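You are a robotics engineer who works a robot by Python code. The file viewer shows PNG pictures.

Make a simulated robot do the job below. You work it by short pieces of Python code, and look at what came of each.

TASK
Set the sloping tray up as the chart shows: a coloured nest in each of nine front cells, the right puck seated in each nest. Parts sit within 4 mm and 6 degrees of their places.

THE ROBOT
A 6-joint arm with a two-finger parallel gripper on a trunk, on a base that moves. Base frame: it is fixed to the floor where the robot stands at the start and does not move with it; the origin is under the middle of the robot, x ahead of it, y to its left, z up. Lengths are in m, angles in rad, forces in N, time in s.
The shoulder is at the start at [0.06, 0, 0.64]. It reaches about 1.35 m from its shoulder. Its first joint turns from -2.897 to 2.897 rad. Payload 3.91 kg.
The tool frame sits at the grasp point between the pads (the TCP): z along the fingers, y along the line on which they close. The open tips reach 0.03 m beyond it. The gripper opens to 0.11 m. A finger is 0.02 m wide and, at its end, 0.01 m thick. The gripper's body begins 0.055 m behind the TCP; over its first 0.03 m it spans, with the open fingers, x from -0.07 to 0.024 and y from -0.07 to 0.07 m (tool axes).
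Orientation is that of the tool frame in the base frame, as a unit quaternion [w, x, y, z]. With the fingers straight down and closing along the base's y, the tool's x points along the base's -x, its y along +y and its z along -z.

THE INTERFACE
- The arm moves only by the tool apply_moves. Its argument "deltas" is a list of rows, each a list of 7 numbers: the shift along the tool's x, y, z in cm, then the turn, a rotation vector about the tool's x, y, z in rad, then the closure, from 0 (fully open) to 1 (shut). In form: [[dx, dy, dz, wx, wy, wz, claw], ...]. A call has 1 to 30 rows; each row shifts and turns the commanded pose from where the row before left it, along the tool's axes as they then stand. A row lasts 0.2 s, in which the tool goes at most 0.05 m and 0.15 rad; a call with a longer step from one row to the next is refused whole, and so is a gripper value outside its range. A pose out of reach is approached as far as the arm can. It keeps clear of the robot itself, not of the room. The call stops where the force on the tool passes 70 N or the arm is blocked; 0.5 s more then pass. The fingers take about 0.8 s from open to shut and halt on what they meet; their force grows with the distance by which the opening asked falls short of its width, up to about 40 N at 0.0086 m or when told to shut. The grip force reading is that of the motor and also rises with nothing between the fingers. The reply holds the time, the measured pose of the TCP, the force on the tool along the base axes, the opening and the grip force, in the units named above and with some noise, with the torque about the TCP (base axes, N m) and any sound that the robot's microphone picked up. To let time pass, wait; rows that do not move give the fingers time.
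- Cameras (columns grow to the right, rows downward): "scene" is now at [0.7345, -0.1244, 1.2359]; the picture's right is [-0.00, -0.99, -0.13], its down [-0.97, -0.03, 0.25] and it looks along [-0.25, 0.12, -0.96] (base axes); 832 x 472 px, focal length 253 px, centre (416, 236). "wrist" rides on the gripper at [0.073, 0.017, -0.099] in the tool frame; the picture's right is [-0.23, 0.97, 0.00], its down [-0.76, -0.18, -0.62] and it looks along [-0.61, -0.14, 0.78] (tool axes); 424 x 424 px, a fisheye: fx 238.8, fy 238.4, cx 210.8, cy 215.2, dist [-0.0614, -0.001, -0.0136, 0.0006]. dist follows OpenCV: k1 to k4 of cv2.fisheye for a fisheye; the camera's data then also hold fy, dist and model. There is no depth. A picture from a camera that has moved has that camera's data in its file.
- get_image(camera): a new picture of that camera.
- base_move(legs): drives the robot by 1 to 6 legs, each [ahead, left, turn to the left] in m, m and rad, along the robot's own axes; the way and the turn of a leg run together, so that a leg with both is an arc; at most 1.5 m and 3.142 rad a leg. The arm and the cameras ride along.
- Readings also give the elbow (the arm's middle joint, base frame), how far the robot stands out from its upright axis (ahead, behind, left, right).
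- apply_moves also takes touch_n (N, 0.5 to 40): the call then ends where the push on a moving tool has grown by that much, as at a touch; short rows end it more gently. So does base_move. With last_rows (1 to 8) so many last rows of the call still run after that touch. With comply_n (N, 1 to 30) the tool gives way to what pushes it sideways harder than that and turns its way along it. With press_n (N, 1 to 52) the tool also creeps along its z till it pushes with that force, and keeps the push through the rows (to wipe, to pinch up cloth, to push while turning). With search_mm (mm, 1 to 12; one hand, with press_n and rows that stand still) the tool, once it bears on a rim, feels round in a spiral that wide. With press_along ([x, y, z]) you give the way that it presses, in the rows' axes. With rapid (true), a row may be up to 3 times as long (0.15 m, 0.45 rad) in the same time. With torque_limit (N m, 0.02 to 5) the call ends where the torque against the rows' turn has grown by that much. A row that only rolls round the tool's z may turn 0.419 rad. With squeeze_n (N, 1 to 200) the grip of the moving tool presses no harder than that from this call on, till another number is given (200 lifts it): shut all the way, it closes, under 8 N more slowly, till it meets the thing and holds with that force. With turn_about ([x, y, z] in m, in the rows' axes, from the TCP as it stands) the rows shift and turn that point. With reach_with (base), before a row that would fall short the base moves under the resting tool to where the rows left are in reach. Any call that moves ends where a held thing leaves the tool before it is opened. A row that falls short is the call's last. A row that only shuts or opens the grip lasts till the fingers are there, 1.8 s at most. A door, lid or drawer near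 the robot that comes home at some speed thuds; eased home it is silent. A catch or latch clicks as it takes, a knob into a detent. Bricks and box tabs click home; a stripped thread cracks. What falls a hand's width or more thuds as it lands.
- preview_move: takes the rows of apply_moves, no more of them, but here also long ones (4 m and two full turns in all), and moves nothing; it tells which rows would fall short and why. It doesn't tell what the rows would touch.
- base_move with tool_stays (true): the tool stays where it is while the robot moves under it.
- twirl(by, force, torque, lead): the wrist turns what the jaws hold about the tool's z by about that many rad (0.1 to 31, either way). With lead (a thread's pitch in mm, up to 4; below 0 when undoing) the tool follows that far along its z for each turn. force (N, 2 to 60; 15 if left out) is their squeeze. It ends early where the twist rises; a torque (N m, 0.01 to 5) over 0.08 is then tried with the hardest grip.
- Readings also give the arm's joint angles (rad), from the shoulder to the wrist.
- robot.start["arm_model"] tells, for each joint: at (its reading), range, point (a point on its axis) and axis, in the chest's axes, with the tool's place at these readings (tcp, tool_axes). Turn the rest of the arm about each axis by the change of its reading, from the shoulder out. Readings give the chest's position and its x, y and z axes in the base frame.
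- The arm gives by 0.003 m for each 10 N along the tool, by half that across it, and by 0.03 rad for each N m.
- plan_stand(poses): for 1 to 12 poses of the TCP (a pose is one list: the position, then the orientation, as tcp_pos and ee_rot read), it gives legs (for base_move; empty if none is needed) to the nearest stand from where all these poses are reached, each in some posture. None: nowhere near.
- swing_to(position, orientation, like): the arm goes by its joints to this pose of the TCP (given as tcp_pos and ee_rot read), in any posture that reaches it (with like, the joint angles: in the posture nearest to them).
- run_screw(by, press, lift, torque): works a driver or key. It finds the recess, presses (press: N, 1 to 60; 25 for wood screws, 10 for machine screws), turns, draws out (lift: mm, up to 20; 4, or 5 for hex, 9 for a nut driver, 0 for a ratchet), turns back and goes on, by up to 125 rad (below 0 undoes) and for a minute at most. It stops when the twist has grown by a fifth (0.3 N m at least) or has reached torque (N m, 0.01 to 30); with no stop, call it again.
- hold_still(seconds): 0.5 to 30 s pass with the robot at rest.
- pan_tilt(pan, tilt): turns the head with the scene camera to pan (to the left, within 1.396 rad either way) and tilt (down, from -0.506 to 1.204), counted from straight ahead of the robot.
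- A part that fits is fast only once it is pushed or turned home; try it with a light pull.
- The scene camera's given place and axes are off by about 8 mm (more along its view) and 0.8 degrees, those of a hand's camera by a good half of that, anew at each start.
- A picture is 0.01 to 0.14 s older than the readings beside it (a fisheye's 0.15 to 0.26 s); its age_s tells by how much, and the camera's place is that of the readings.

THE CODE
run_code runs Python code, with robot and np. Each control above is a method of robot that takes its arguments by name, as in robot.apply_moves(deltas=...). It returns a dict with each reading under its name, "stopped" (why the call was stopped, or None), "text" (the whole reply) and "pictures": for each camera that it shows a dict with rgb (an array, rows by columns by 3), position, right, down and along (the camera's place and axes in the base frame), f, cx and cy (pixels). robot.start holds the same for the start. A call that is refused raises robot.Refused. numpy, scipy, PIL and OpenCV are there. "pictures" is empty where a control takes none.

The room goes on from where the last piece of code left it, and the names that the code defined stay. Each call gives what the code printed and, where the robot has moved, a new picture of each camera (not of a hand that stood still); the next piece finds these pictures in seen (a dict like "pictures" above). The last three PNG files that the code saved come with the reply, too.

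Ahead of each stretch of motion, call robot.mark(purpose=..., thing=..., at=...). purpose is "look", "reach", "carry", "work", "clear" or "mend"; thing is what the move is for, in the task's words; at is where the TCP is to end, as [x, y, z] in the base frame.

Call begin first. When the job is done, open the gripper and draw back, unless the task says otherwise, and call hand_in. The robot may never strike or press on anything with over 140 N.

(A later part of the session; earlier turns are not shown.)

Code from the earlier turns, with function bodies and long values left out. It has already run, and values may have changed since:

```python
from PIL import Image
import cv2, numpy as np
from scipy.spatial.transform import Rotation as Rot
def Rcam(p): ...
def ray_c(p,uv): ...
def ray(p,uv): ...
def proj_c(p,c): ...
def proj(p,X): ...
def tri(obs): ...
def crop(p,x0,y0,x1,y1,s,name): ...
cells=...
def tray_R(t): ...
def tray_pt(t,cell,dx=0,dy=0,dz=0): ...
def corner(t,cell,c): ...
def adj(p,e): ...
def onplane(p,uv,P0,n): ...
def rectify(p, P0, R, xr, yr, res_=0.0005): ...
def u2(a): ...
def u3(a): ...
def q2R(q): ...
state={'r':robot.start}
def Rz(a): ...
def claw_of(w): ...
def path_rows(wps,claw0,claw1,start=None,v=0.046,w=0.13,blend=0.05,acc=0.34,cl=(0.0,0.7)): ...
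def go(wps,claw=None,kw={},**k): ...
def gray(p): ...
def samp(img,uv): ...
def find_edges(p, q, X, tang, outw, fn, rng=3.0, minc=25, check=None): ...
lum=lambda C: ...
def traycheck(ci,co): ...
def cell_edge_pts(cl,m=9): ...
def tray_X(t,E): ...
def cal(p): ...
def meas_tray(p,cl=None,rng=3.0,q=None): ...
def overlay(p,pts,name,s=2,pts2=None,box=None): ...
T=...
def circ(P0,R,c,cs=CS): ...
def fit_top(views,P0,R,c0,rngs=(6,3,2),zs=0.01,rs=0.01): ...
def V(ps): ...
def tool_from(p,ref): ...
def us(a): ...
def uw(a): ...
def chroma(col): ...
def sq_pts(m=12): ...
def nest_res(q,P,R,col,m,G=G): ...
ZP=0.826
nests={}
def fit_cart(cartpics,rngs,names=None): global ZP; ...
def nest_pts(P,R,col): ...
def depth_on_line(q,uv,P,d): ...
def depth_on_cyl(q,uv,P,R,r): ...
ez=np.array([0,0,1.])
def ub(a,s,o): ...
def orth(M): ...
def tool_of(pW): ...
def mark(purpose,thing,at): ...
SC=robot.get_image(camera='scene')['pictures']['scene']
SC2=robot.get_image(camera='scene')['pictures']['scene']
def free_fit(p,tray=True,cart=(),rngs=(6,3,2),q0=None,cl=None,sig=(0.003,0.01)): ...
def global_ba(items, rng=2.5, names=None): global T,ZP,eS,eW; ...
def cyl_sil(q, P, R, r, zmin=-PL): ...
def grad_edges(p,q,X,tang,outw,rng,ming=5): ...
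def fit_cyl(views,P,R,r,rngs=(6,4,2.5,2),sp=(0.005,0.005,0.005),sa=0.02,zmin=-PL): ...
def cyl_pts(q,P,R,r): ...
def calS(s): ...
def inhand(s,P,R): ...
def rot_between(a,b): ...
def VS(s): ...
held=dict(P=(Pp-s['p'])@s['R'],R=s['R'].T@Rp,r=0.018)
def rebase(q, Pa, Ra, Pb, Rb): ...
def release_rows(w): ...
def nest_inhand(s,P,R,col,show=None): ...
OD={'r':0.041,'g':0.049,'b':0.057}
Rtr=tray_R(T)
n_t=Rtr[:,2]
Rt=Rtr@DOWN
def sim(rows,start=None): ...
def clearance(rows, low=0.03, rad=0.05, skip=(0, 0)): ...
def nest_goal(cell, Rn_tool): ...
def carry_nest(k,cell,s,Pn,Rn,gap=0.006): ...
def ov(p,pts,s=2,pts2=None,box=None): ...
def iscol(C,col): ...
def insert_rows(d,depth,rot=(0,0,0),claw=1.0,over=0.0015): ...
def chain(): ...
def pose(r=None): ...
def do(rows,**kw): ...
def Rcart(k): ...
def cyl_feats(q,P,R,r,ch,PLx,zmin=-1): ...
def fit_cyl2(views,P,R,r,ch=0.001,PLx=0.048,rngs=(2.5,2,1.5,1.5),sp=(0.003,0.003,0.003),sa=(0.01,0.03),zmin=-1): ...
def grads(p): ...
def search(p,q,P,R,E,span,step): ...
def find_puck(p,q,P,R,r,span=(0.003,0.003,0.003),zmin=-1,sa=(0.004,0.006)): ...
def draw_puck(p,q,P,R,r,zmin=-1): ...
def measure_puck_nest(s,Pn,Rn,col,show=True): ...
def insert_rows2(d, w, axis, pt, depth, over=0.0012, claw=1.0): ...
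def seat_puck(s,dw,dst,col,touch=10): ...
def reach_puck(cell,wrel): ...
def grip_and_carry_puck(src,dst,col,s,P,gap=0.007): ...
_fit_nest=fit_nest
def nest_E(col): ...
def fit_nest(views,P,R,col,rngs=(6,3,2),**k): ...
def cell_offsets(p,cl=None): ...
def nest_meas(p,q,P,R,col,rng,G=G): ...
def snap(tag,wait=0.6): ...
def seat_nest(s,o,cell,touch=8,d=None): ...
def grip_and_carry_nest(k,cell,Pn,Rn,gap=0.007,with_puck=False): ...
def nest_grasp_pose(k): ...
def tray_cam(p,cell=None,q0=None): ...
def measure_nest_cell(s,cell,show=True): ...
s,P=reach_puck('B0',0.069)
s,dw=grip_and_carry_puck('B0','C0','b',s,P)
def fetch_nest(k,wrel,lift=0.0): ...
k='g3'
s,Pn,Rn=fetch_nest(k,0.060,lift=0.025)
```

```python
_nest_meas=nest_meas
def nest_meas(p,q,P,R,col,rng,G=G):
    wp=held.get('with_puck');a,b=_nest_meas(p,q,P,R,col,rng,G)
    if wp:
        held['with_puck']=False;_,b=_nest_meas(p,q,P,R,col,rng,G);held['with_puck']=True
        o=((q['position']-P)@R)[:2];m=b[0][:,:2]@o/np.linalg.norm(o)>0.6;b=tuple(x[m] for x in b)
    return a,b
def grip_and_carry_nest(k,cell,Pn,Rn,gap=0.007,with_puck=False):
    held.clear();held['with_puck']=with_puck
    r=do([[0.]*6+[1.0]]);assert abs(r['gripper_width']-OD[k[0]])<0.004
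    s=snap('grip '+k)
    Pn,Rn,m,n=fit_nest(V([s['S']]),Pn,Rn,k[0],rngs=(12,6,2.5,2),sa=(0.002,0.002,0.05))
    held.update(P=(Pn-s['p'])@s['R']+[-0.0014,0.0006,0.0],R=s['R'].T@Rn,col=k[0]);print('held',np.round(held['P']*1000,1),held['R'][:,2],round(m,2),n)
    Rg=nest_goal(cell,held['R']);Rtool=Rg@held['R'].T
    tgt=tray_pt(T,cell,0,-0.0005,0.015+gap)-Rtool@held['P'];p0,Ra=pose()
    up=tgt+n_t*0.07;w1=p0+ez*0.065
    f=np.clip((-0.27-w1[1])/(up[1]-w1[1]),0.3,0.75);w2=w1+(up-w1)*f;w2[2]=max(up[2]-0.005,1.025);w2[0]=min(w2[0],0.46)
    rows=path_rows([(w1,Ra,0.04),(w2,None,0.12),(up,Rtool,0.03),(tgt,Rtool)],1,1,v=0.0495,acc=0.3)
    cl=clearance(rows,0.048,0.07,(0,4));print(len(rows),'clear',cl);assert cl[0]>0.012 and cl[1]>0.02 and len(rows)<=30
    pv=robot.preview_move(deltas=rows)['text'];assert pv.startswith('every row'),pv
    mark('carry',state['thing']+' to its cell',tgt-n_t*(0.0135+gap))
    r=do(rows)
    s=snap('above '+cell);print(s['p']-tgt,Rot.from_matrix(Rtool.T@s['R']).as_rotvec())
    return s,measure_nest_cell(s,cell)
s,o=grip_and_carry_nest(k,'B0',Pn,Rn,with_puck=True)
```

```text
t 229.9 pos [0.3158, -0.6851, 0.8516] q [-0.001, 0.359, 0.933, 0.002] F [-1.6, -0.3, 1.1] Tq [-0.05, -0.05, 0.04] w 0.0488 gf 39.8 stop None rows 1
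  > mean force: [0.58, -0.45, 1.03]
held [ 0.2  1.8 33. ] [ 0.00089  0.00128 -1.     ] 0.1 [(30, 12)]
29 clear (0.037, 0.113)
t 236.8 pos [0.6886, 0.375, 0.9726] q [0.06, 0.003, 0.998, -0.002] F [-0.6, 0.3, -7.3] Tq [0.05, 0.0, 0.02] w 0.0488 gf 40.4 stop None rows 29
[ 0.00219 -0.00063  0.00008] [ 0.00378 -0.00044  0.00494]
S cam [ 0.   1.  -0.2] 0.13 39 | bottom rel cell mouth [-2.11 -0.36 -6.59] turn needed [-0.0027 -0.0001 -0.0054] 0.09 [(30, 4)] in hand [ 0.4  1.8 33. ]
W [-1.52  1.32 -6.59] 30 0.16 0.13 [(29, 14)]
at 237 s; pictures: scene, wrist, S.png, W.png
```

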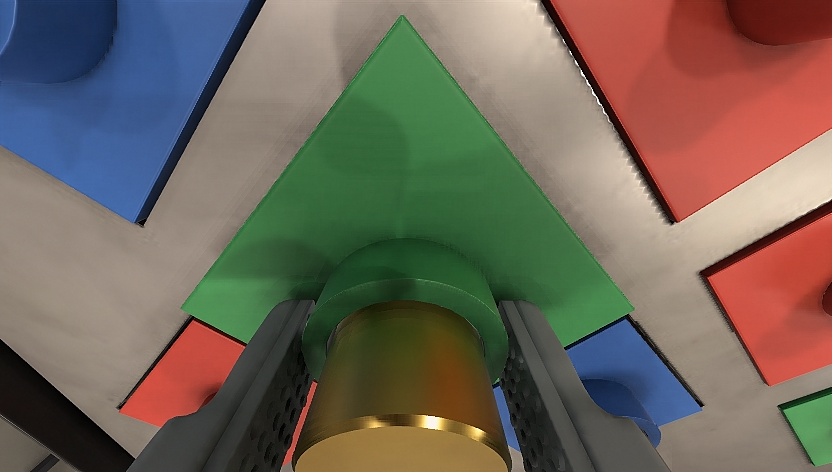

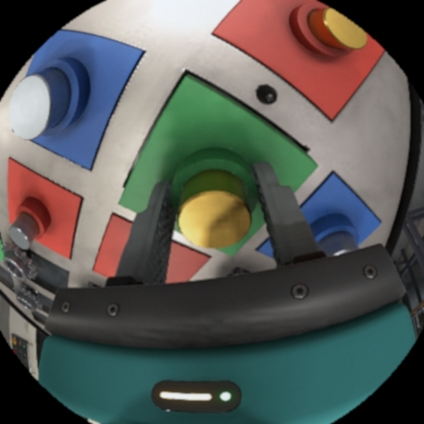

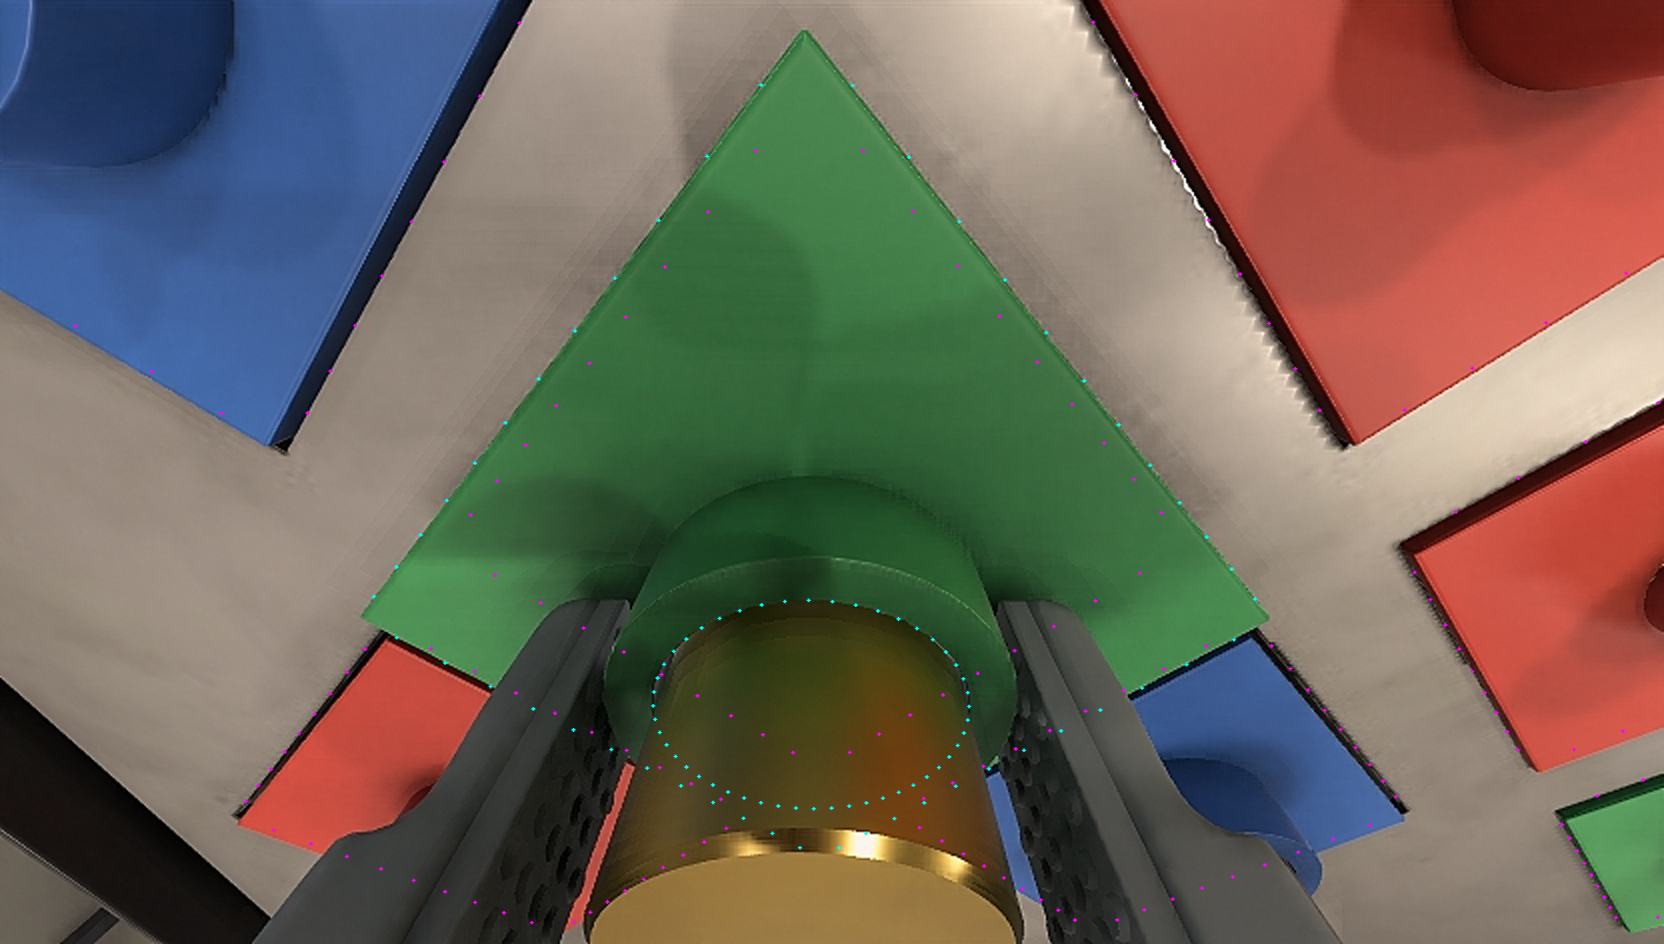

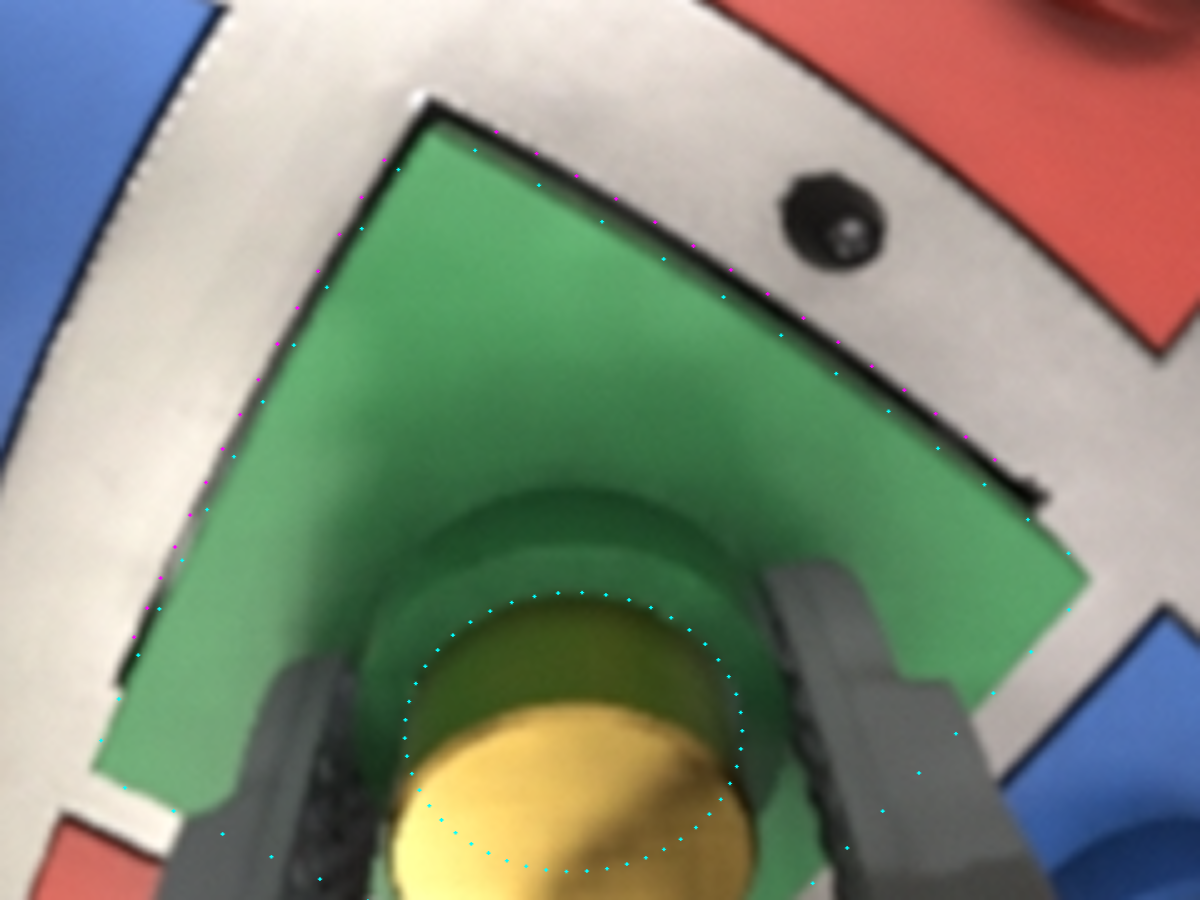

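```python
s=seat_nest(s,o,'B0',touch=12,d=np.array([-0.0020,-0.0001,-0.0066]))
```

```text
t 238.6 pos [0.6887, 0.3747, 0.9515] q [0.059, 0.0, 0.998, 0.002] F [0.0, -1.7, -5.4] Tq [-0.04, 0.05, -0.01] w 0.0488 gf 40.3 stop None rows 8
moved [ 2.5 -0.3 19.3] wanted [ 2.   0.1 19.6]
S cam [ 0.1  0.3 -0.1] 0.23 34 | bottom rel cell mouth [ 0.22 -0.75 12.81] turn needed [0.0066 0.0027 0.0023] 0.07 [(30, 4)] in hand [ 0.2  2.  33.2]
W [ 0.57  0.11 12.81] 30 0.04 0.11 [(29, 14)]
IN [-0.00025 -0.00071]
at 239 s; pictures: scene, wrist
```

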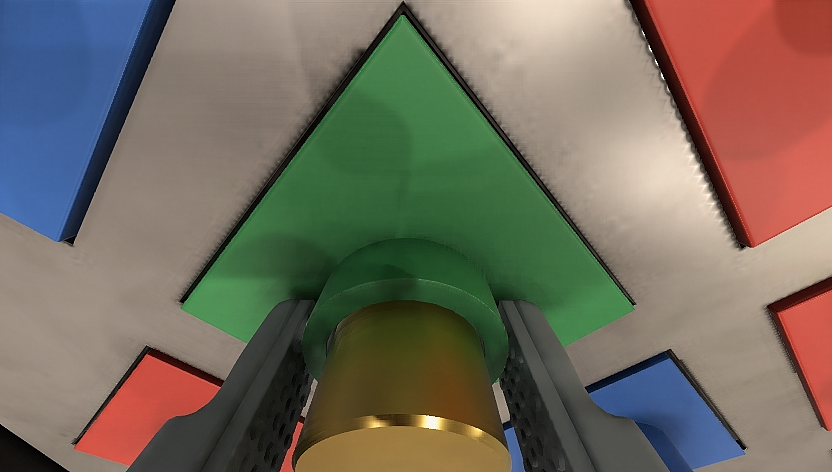

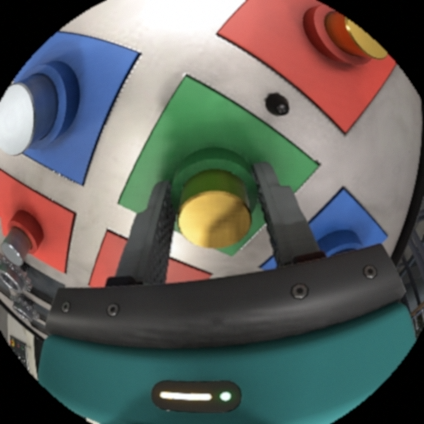

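```python
p0,Ra=pose();tgt=np.array([0.68,0.20,1.24])
mark('clear','green nest with its brass puck',tgt)
do(release_rows(0.061))
r=go([(p0+n_t*0.10,Ra,0.04),(tgt,Rt)],claw=0.0,cl=(0.3,0.9))
sF=snap('final')
Image.fromarray(sF['S']['rgb']).resize((1664,944),Image.LANCZOS).save('a.png')
q,e,m,n=tray_cam(sF['S']);print(e*1000,m,n)
Image.fromarray(rectify(q,T[:3],Rtr,(-0.13,0.33),(-0.14,0.69))).save('b.png')
```

```text
t 239.6 pos [0.6891, 0.3735, 0.9518] q [0.059, -0.001, 0.998, 0.002] F [-1.0, -0.6, 1.2] Tq [-0.02, -0.01, -0.01] w 0.0612 gf 0.1 stop None rows 1
  > mean force: [0.2, 0.1, -2.23]
t 242.4 pos [0.6803, 0.199, 1.2399] q [0.06, -0.001, 0.998, 0.002] F [-0.2, -0.3, -0.3] Tq [-0.01, 0.03, 0.01] w 0.11 gf 0.0 stop None rows 11
[-0.33072  0.07326 -0.61681 -1.04192  0.02266 -0.54345] 0.13317601914956637 247
at 242 s; pictures: scene, wrist, a.png, b.png
```

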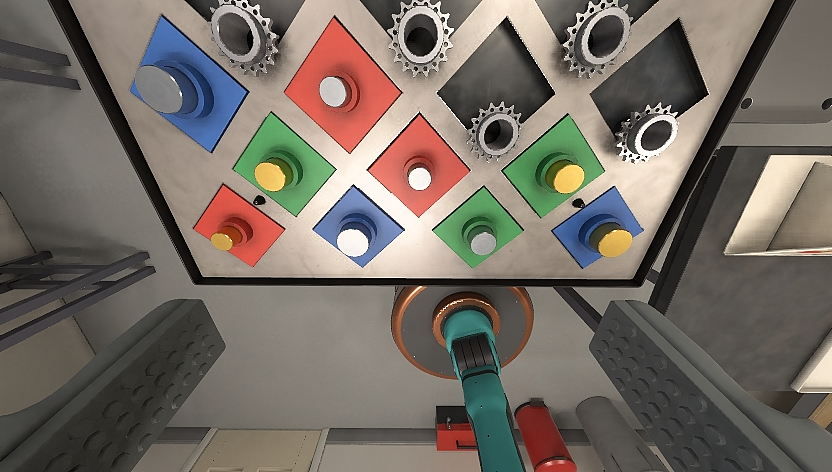

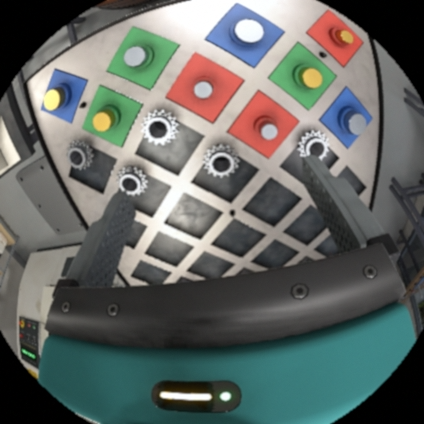

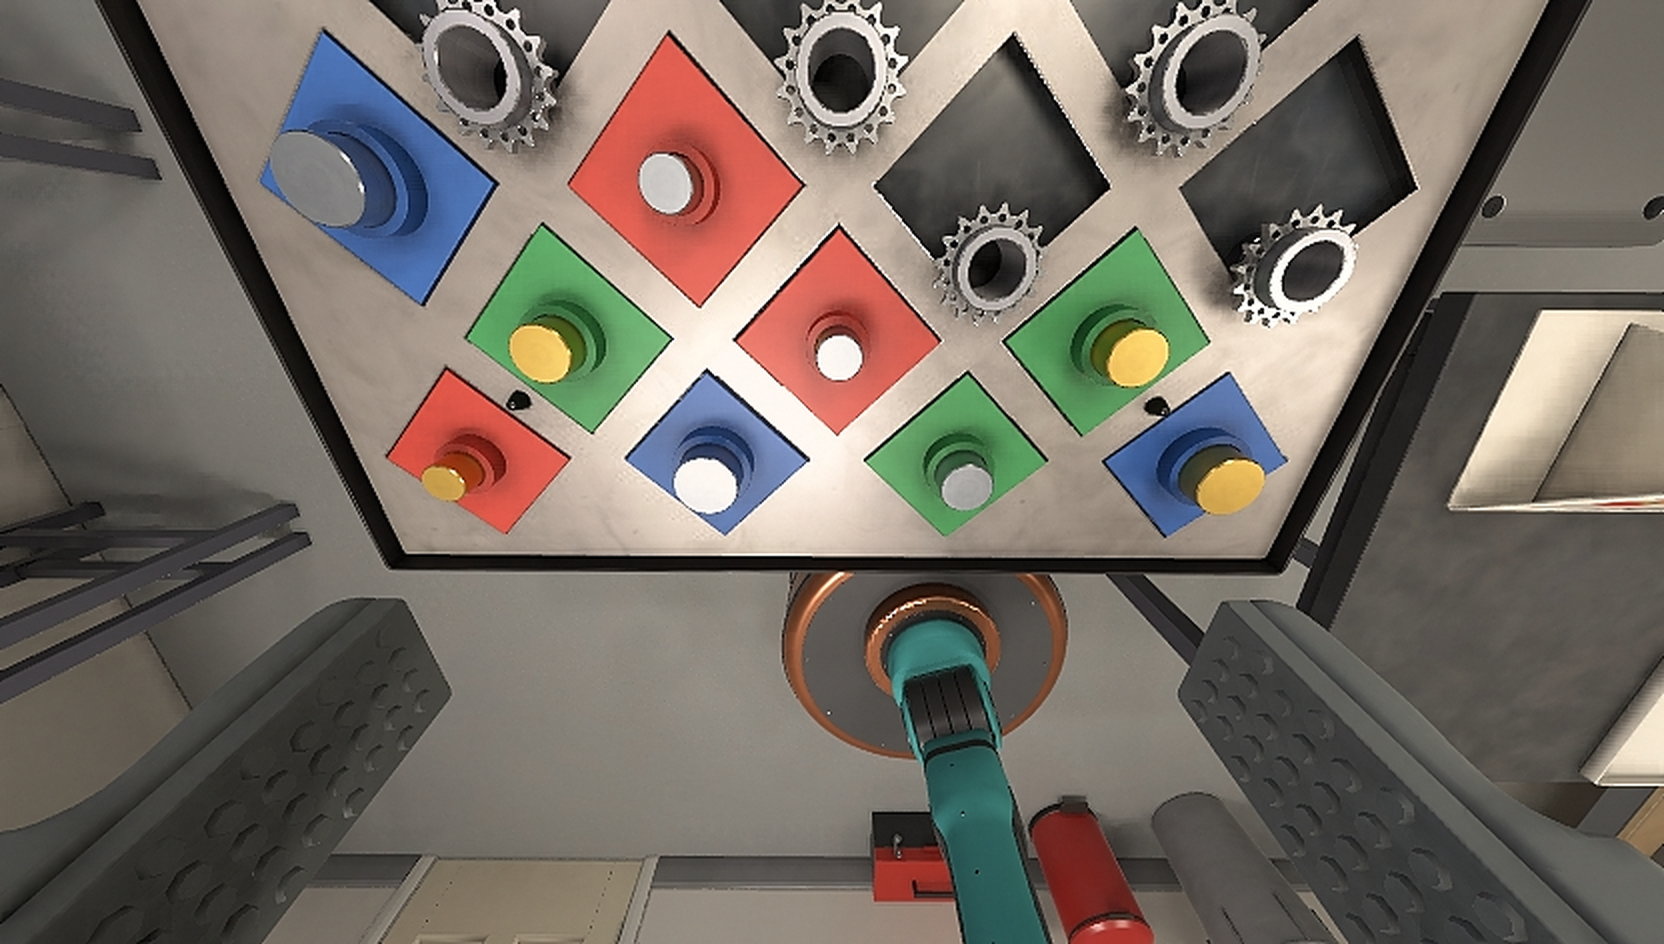

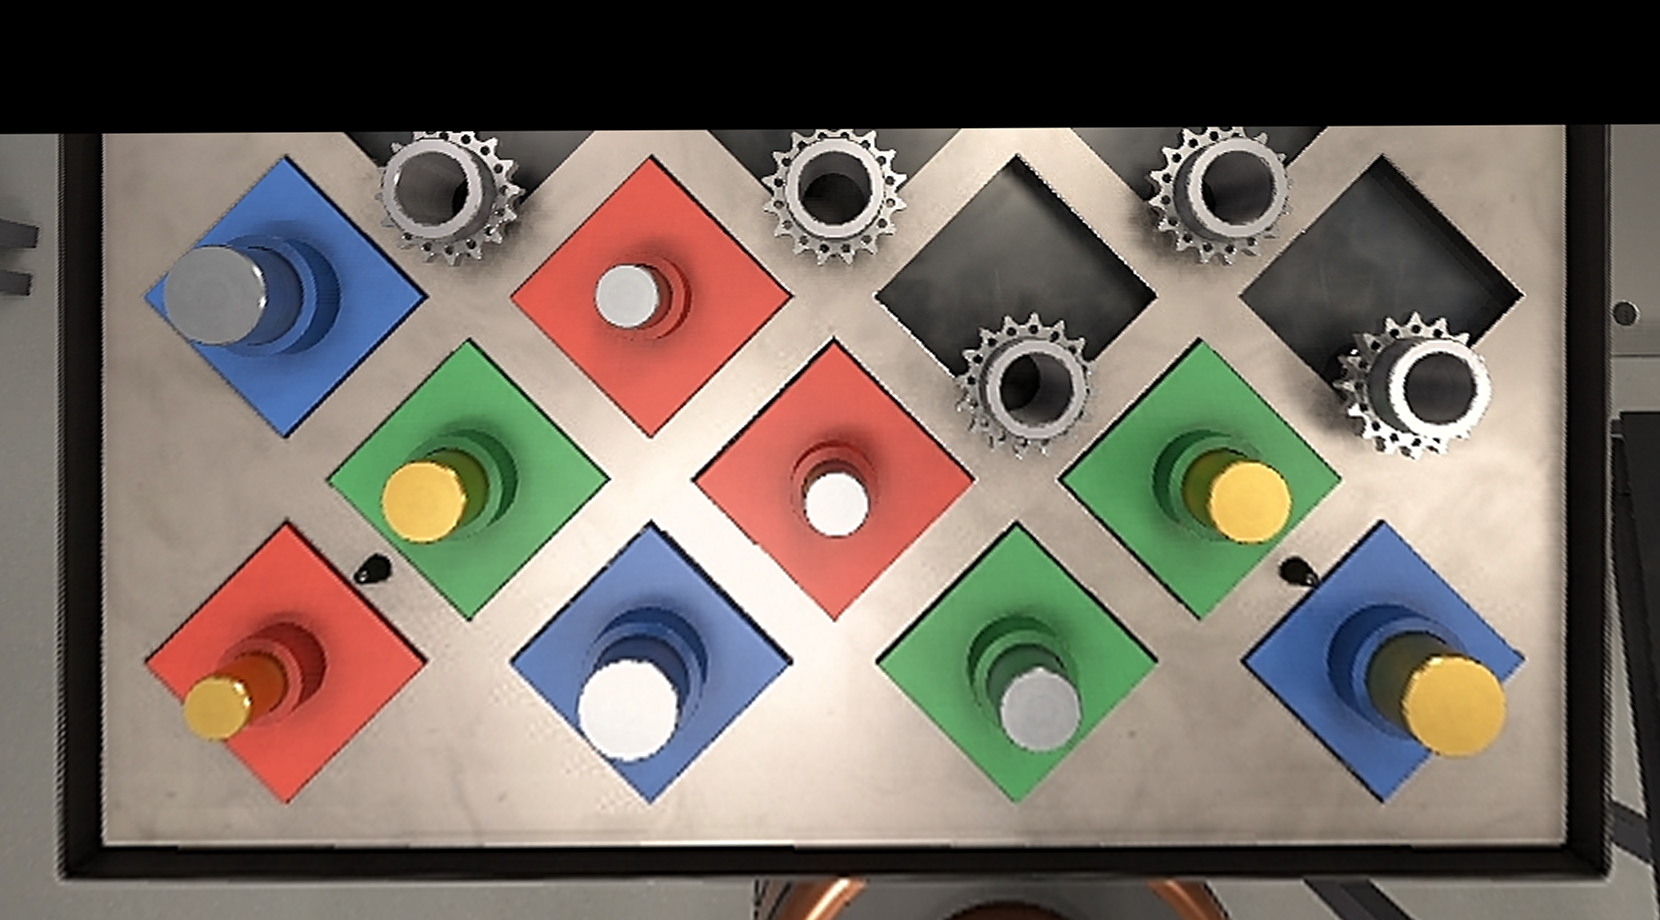

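```python
want={'A0':('r',.014),'A1':('b',.022),'A2':('g',.018),'A3':('b',.022),'B0':('g',.018),'B1':('r',.014),'B2':('g',.018),'C0':('b',.022),'C1':('r',.014)}
held.clear();held['with_puck']=True
qw,e,m,n=free_fit(sF['W'],True,(),rngs=(4,2.5,2),cl=[c for c in cells if c not in want]);print(e*1000,m,n)
for c,(col,r_) in want.items():
    R45=Rtr@Rz(np.pi/4)
    Pn,Rn,m,n=_fit_nest([(sF['S'],q),(sF['W'],qw)],tray_pt(T,c,0,0,0.002),R45,col,rngs=(3,2,2),sp=(0.004,0.004,0.002),sa=(0.02,0.02,0.05))
    cc,m2,n2=fit_top([(sF['S'],q),(sF['W'],qw)],tray_pt(T,c),Rtr,[0,0,0.0427,r_-0.0005],rngs=(3,2,2),zs=0.002,rs=0.0005)
    print(c,col,'nest mm',np.round((Pn-tray_pt(T,c))@Rtr*1000,1),'deg',np.round(np.degrees(Rot.from_matrix(R45.T@Rn).as_rotvec()),1),'| puck top mm',np.round(cc[:3]*1000,1),'dia',round(cc[3]*2000,1))
# chart beside the result
nc=np.array([-np.cos(0.5206),0,np.sin(0.5206)]);up=np.array([np.sin(0.5206),0,np.cos(0.5206)]);Rch=np.stack([up,[0,1,0],nc],1)
a=rectify(cal(SC),np.array([0.5188,-0.4246,0.8064]),Rch,(-0.005,0.31),(-0.425,0.005));b=rectify(cal(SC2),np.array([0.5188,-0.4246,0.8064]),Rch,(-0.005,0.31),(-0.425,0.005))
Image.fromarray(np.where((b.sum(-1)>0)[...,None],b,a)).save('a.png')
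```

```text
[ 0.56825 -1.31351  0.0357  -2.12029  3.77049  1.42728] 0.1495948423333989 220
A0 r nest mm [ 0.3 -2.8  4.5] deg [-0.1  0.5 -0.3] | puck top mm [ 0.2 -2.  42.8] dia 27.2
A1 b nest mm [-0.1 -0.6  4.7] deg [-0.1  0.3  0.1] | puck top mm [-0.5 -0.7 42.5] dia 43.2
A2 g nest mm [0.1 1.1 4.9] deg [ 0.2 -0.4 -0. ] | puck top mm [-0.9  1.3 42.5] dia 35.1
A3 b nest mm [1.9 1.2 3.9] deg [-0.8 -0.5  0.2] | puck top mm [ 1.1  1.4 42.4] dia 43.9
B0 g nest mm [-0.5 -2.3  5.7] deg [ 0.1 -0.1  0.2] | puck top mm [-0.4 -1.5 42. ] dia 35.4
B1 r nest mm [-1.2 -0.   3.4] deg [0.5 0.3 0.1] | puck top mm [-1.7 -0.7 41.2] dia 27.3
B2 g nest mm [-0.1 -0.1  3. ] deg [-0.3 -0.2  0. ] | puck top mm [-0.7 -0.1 41.9] dia 35.4
C0 b nest mm [-0.2  0.4  1.7] deg [-0.2  0.1 -0.1] | puck top mm [-0.9 -0.5 41.2] dia 43.8
C1 r nest mm [-0.5  0.3  0.7] deg [-0.5 -0.3  0.1] | puck top mm [-0.9  0.8 40. ] dia 27.6
at 242 s; pictures: a.png
```

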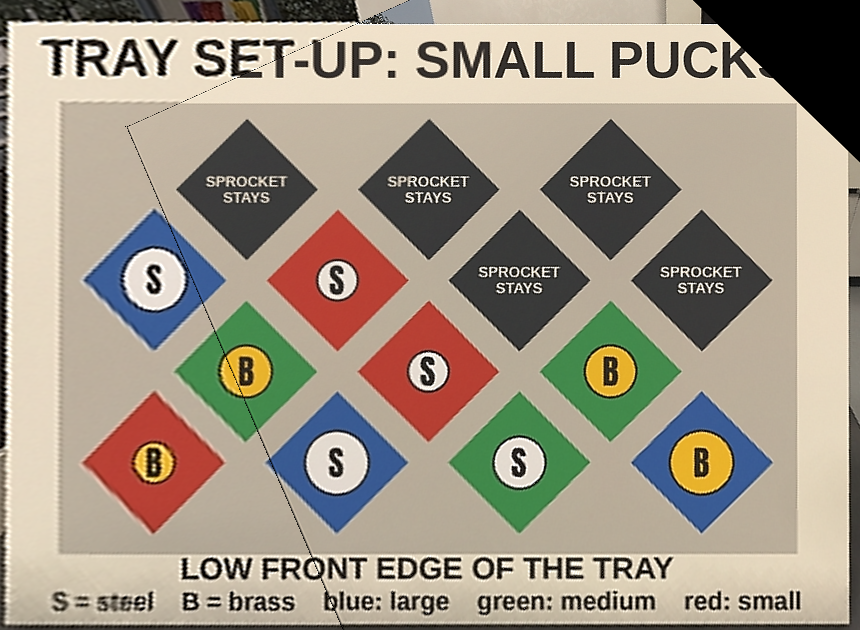

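Request:
hand_in()

```text
Handed in.
```

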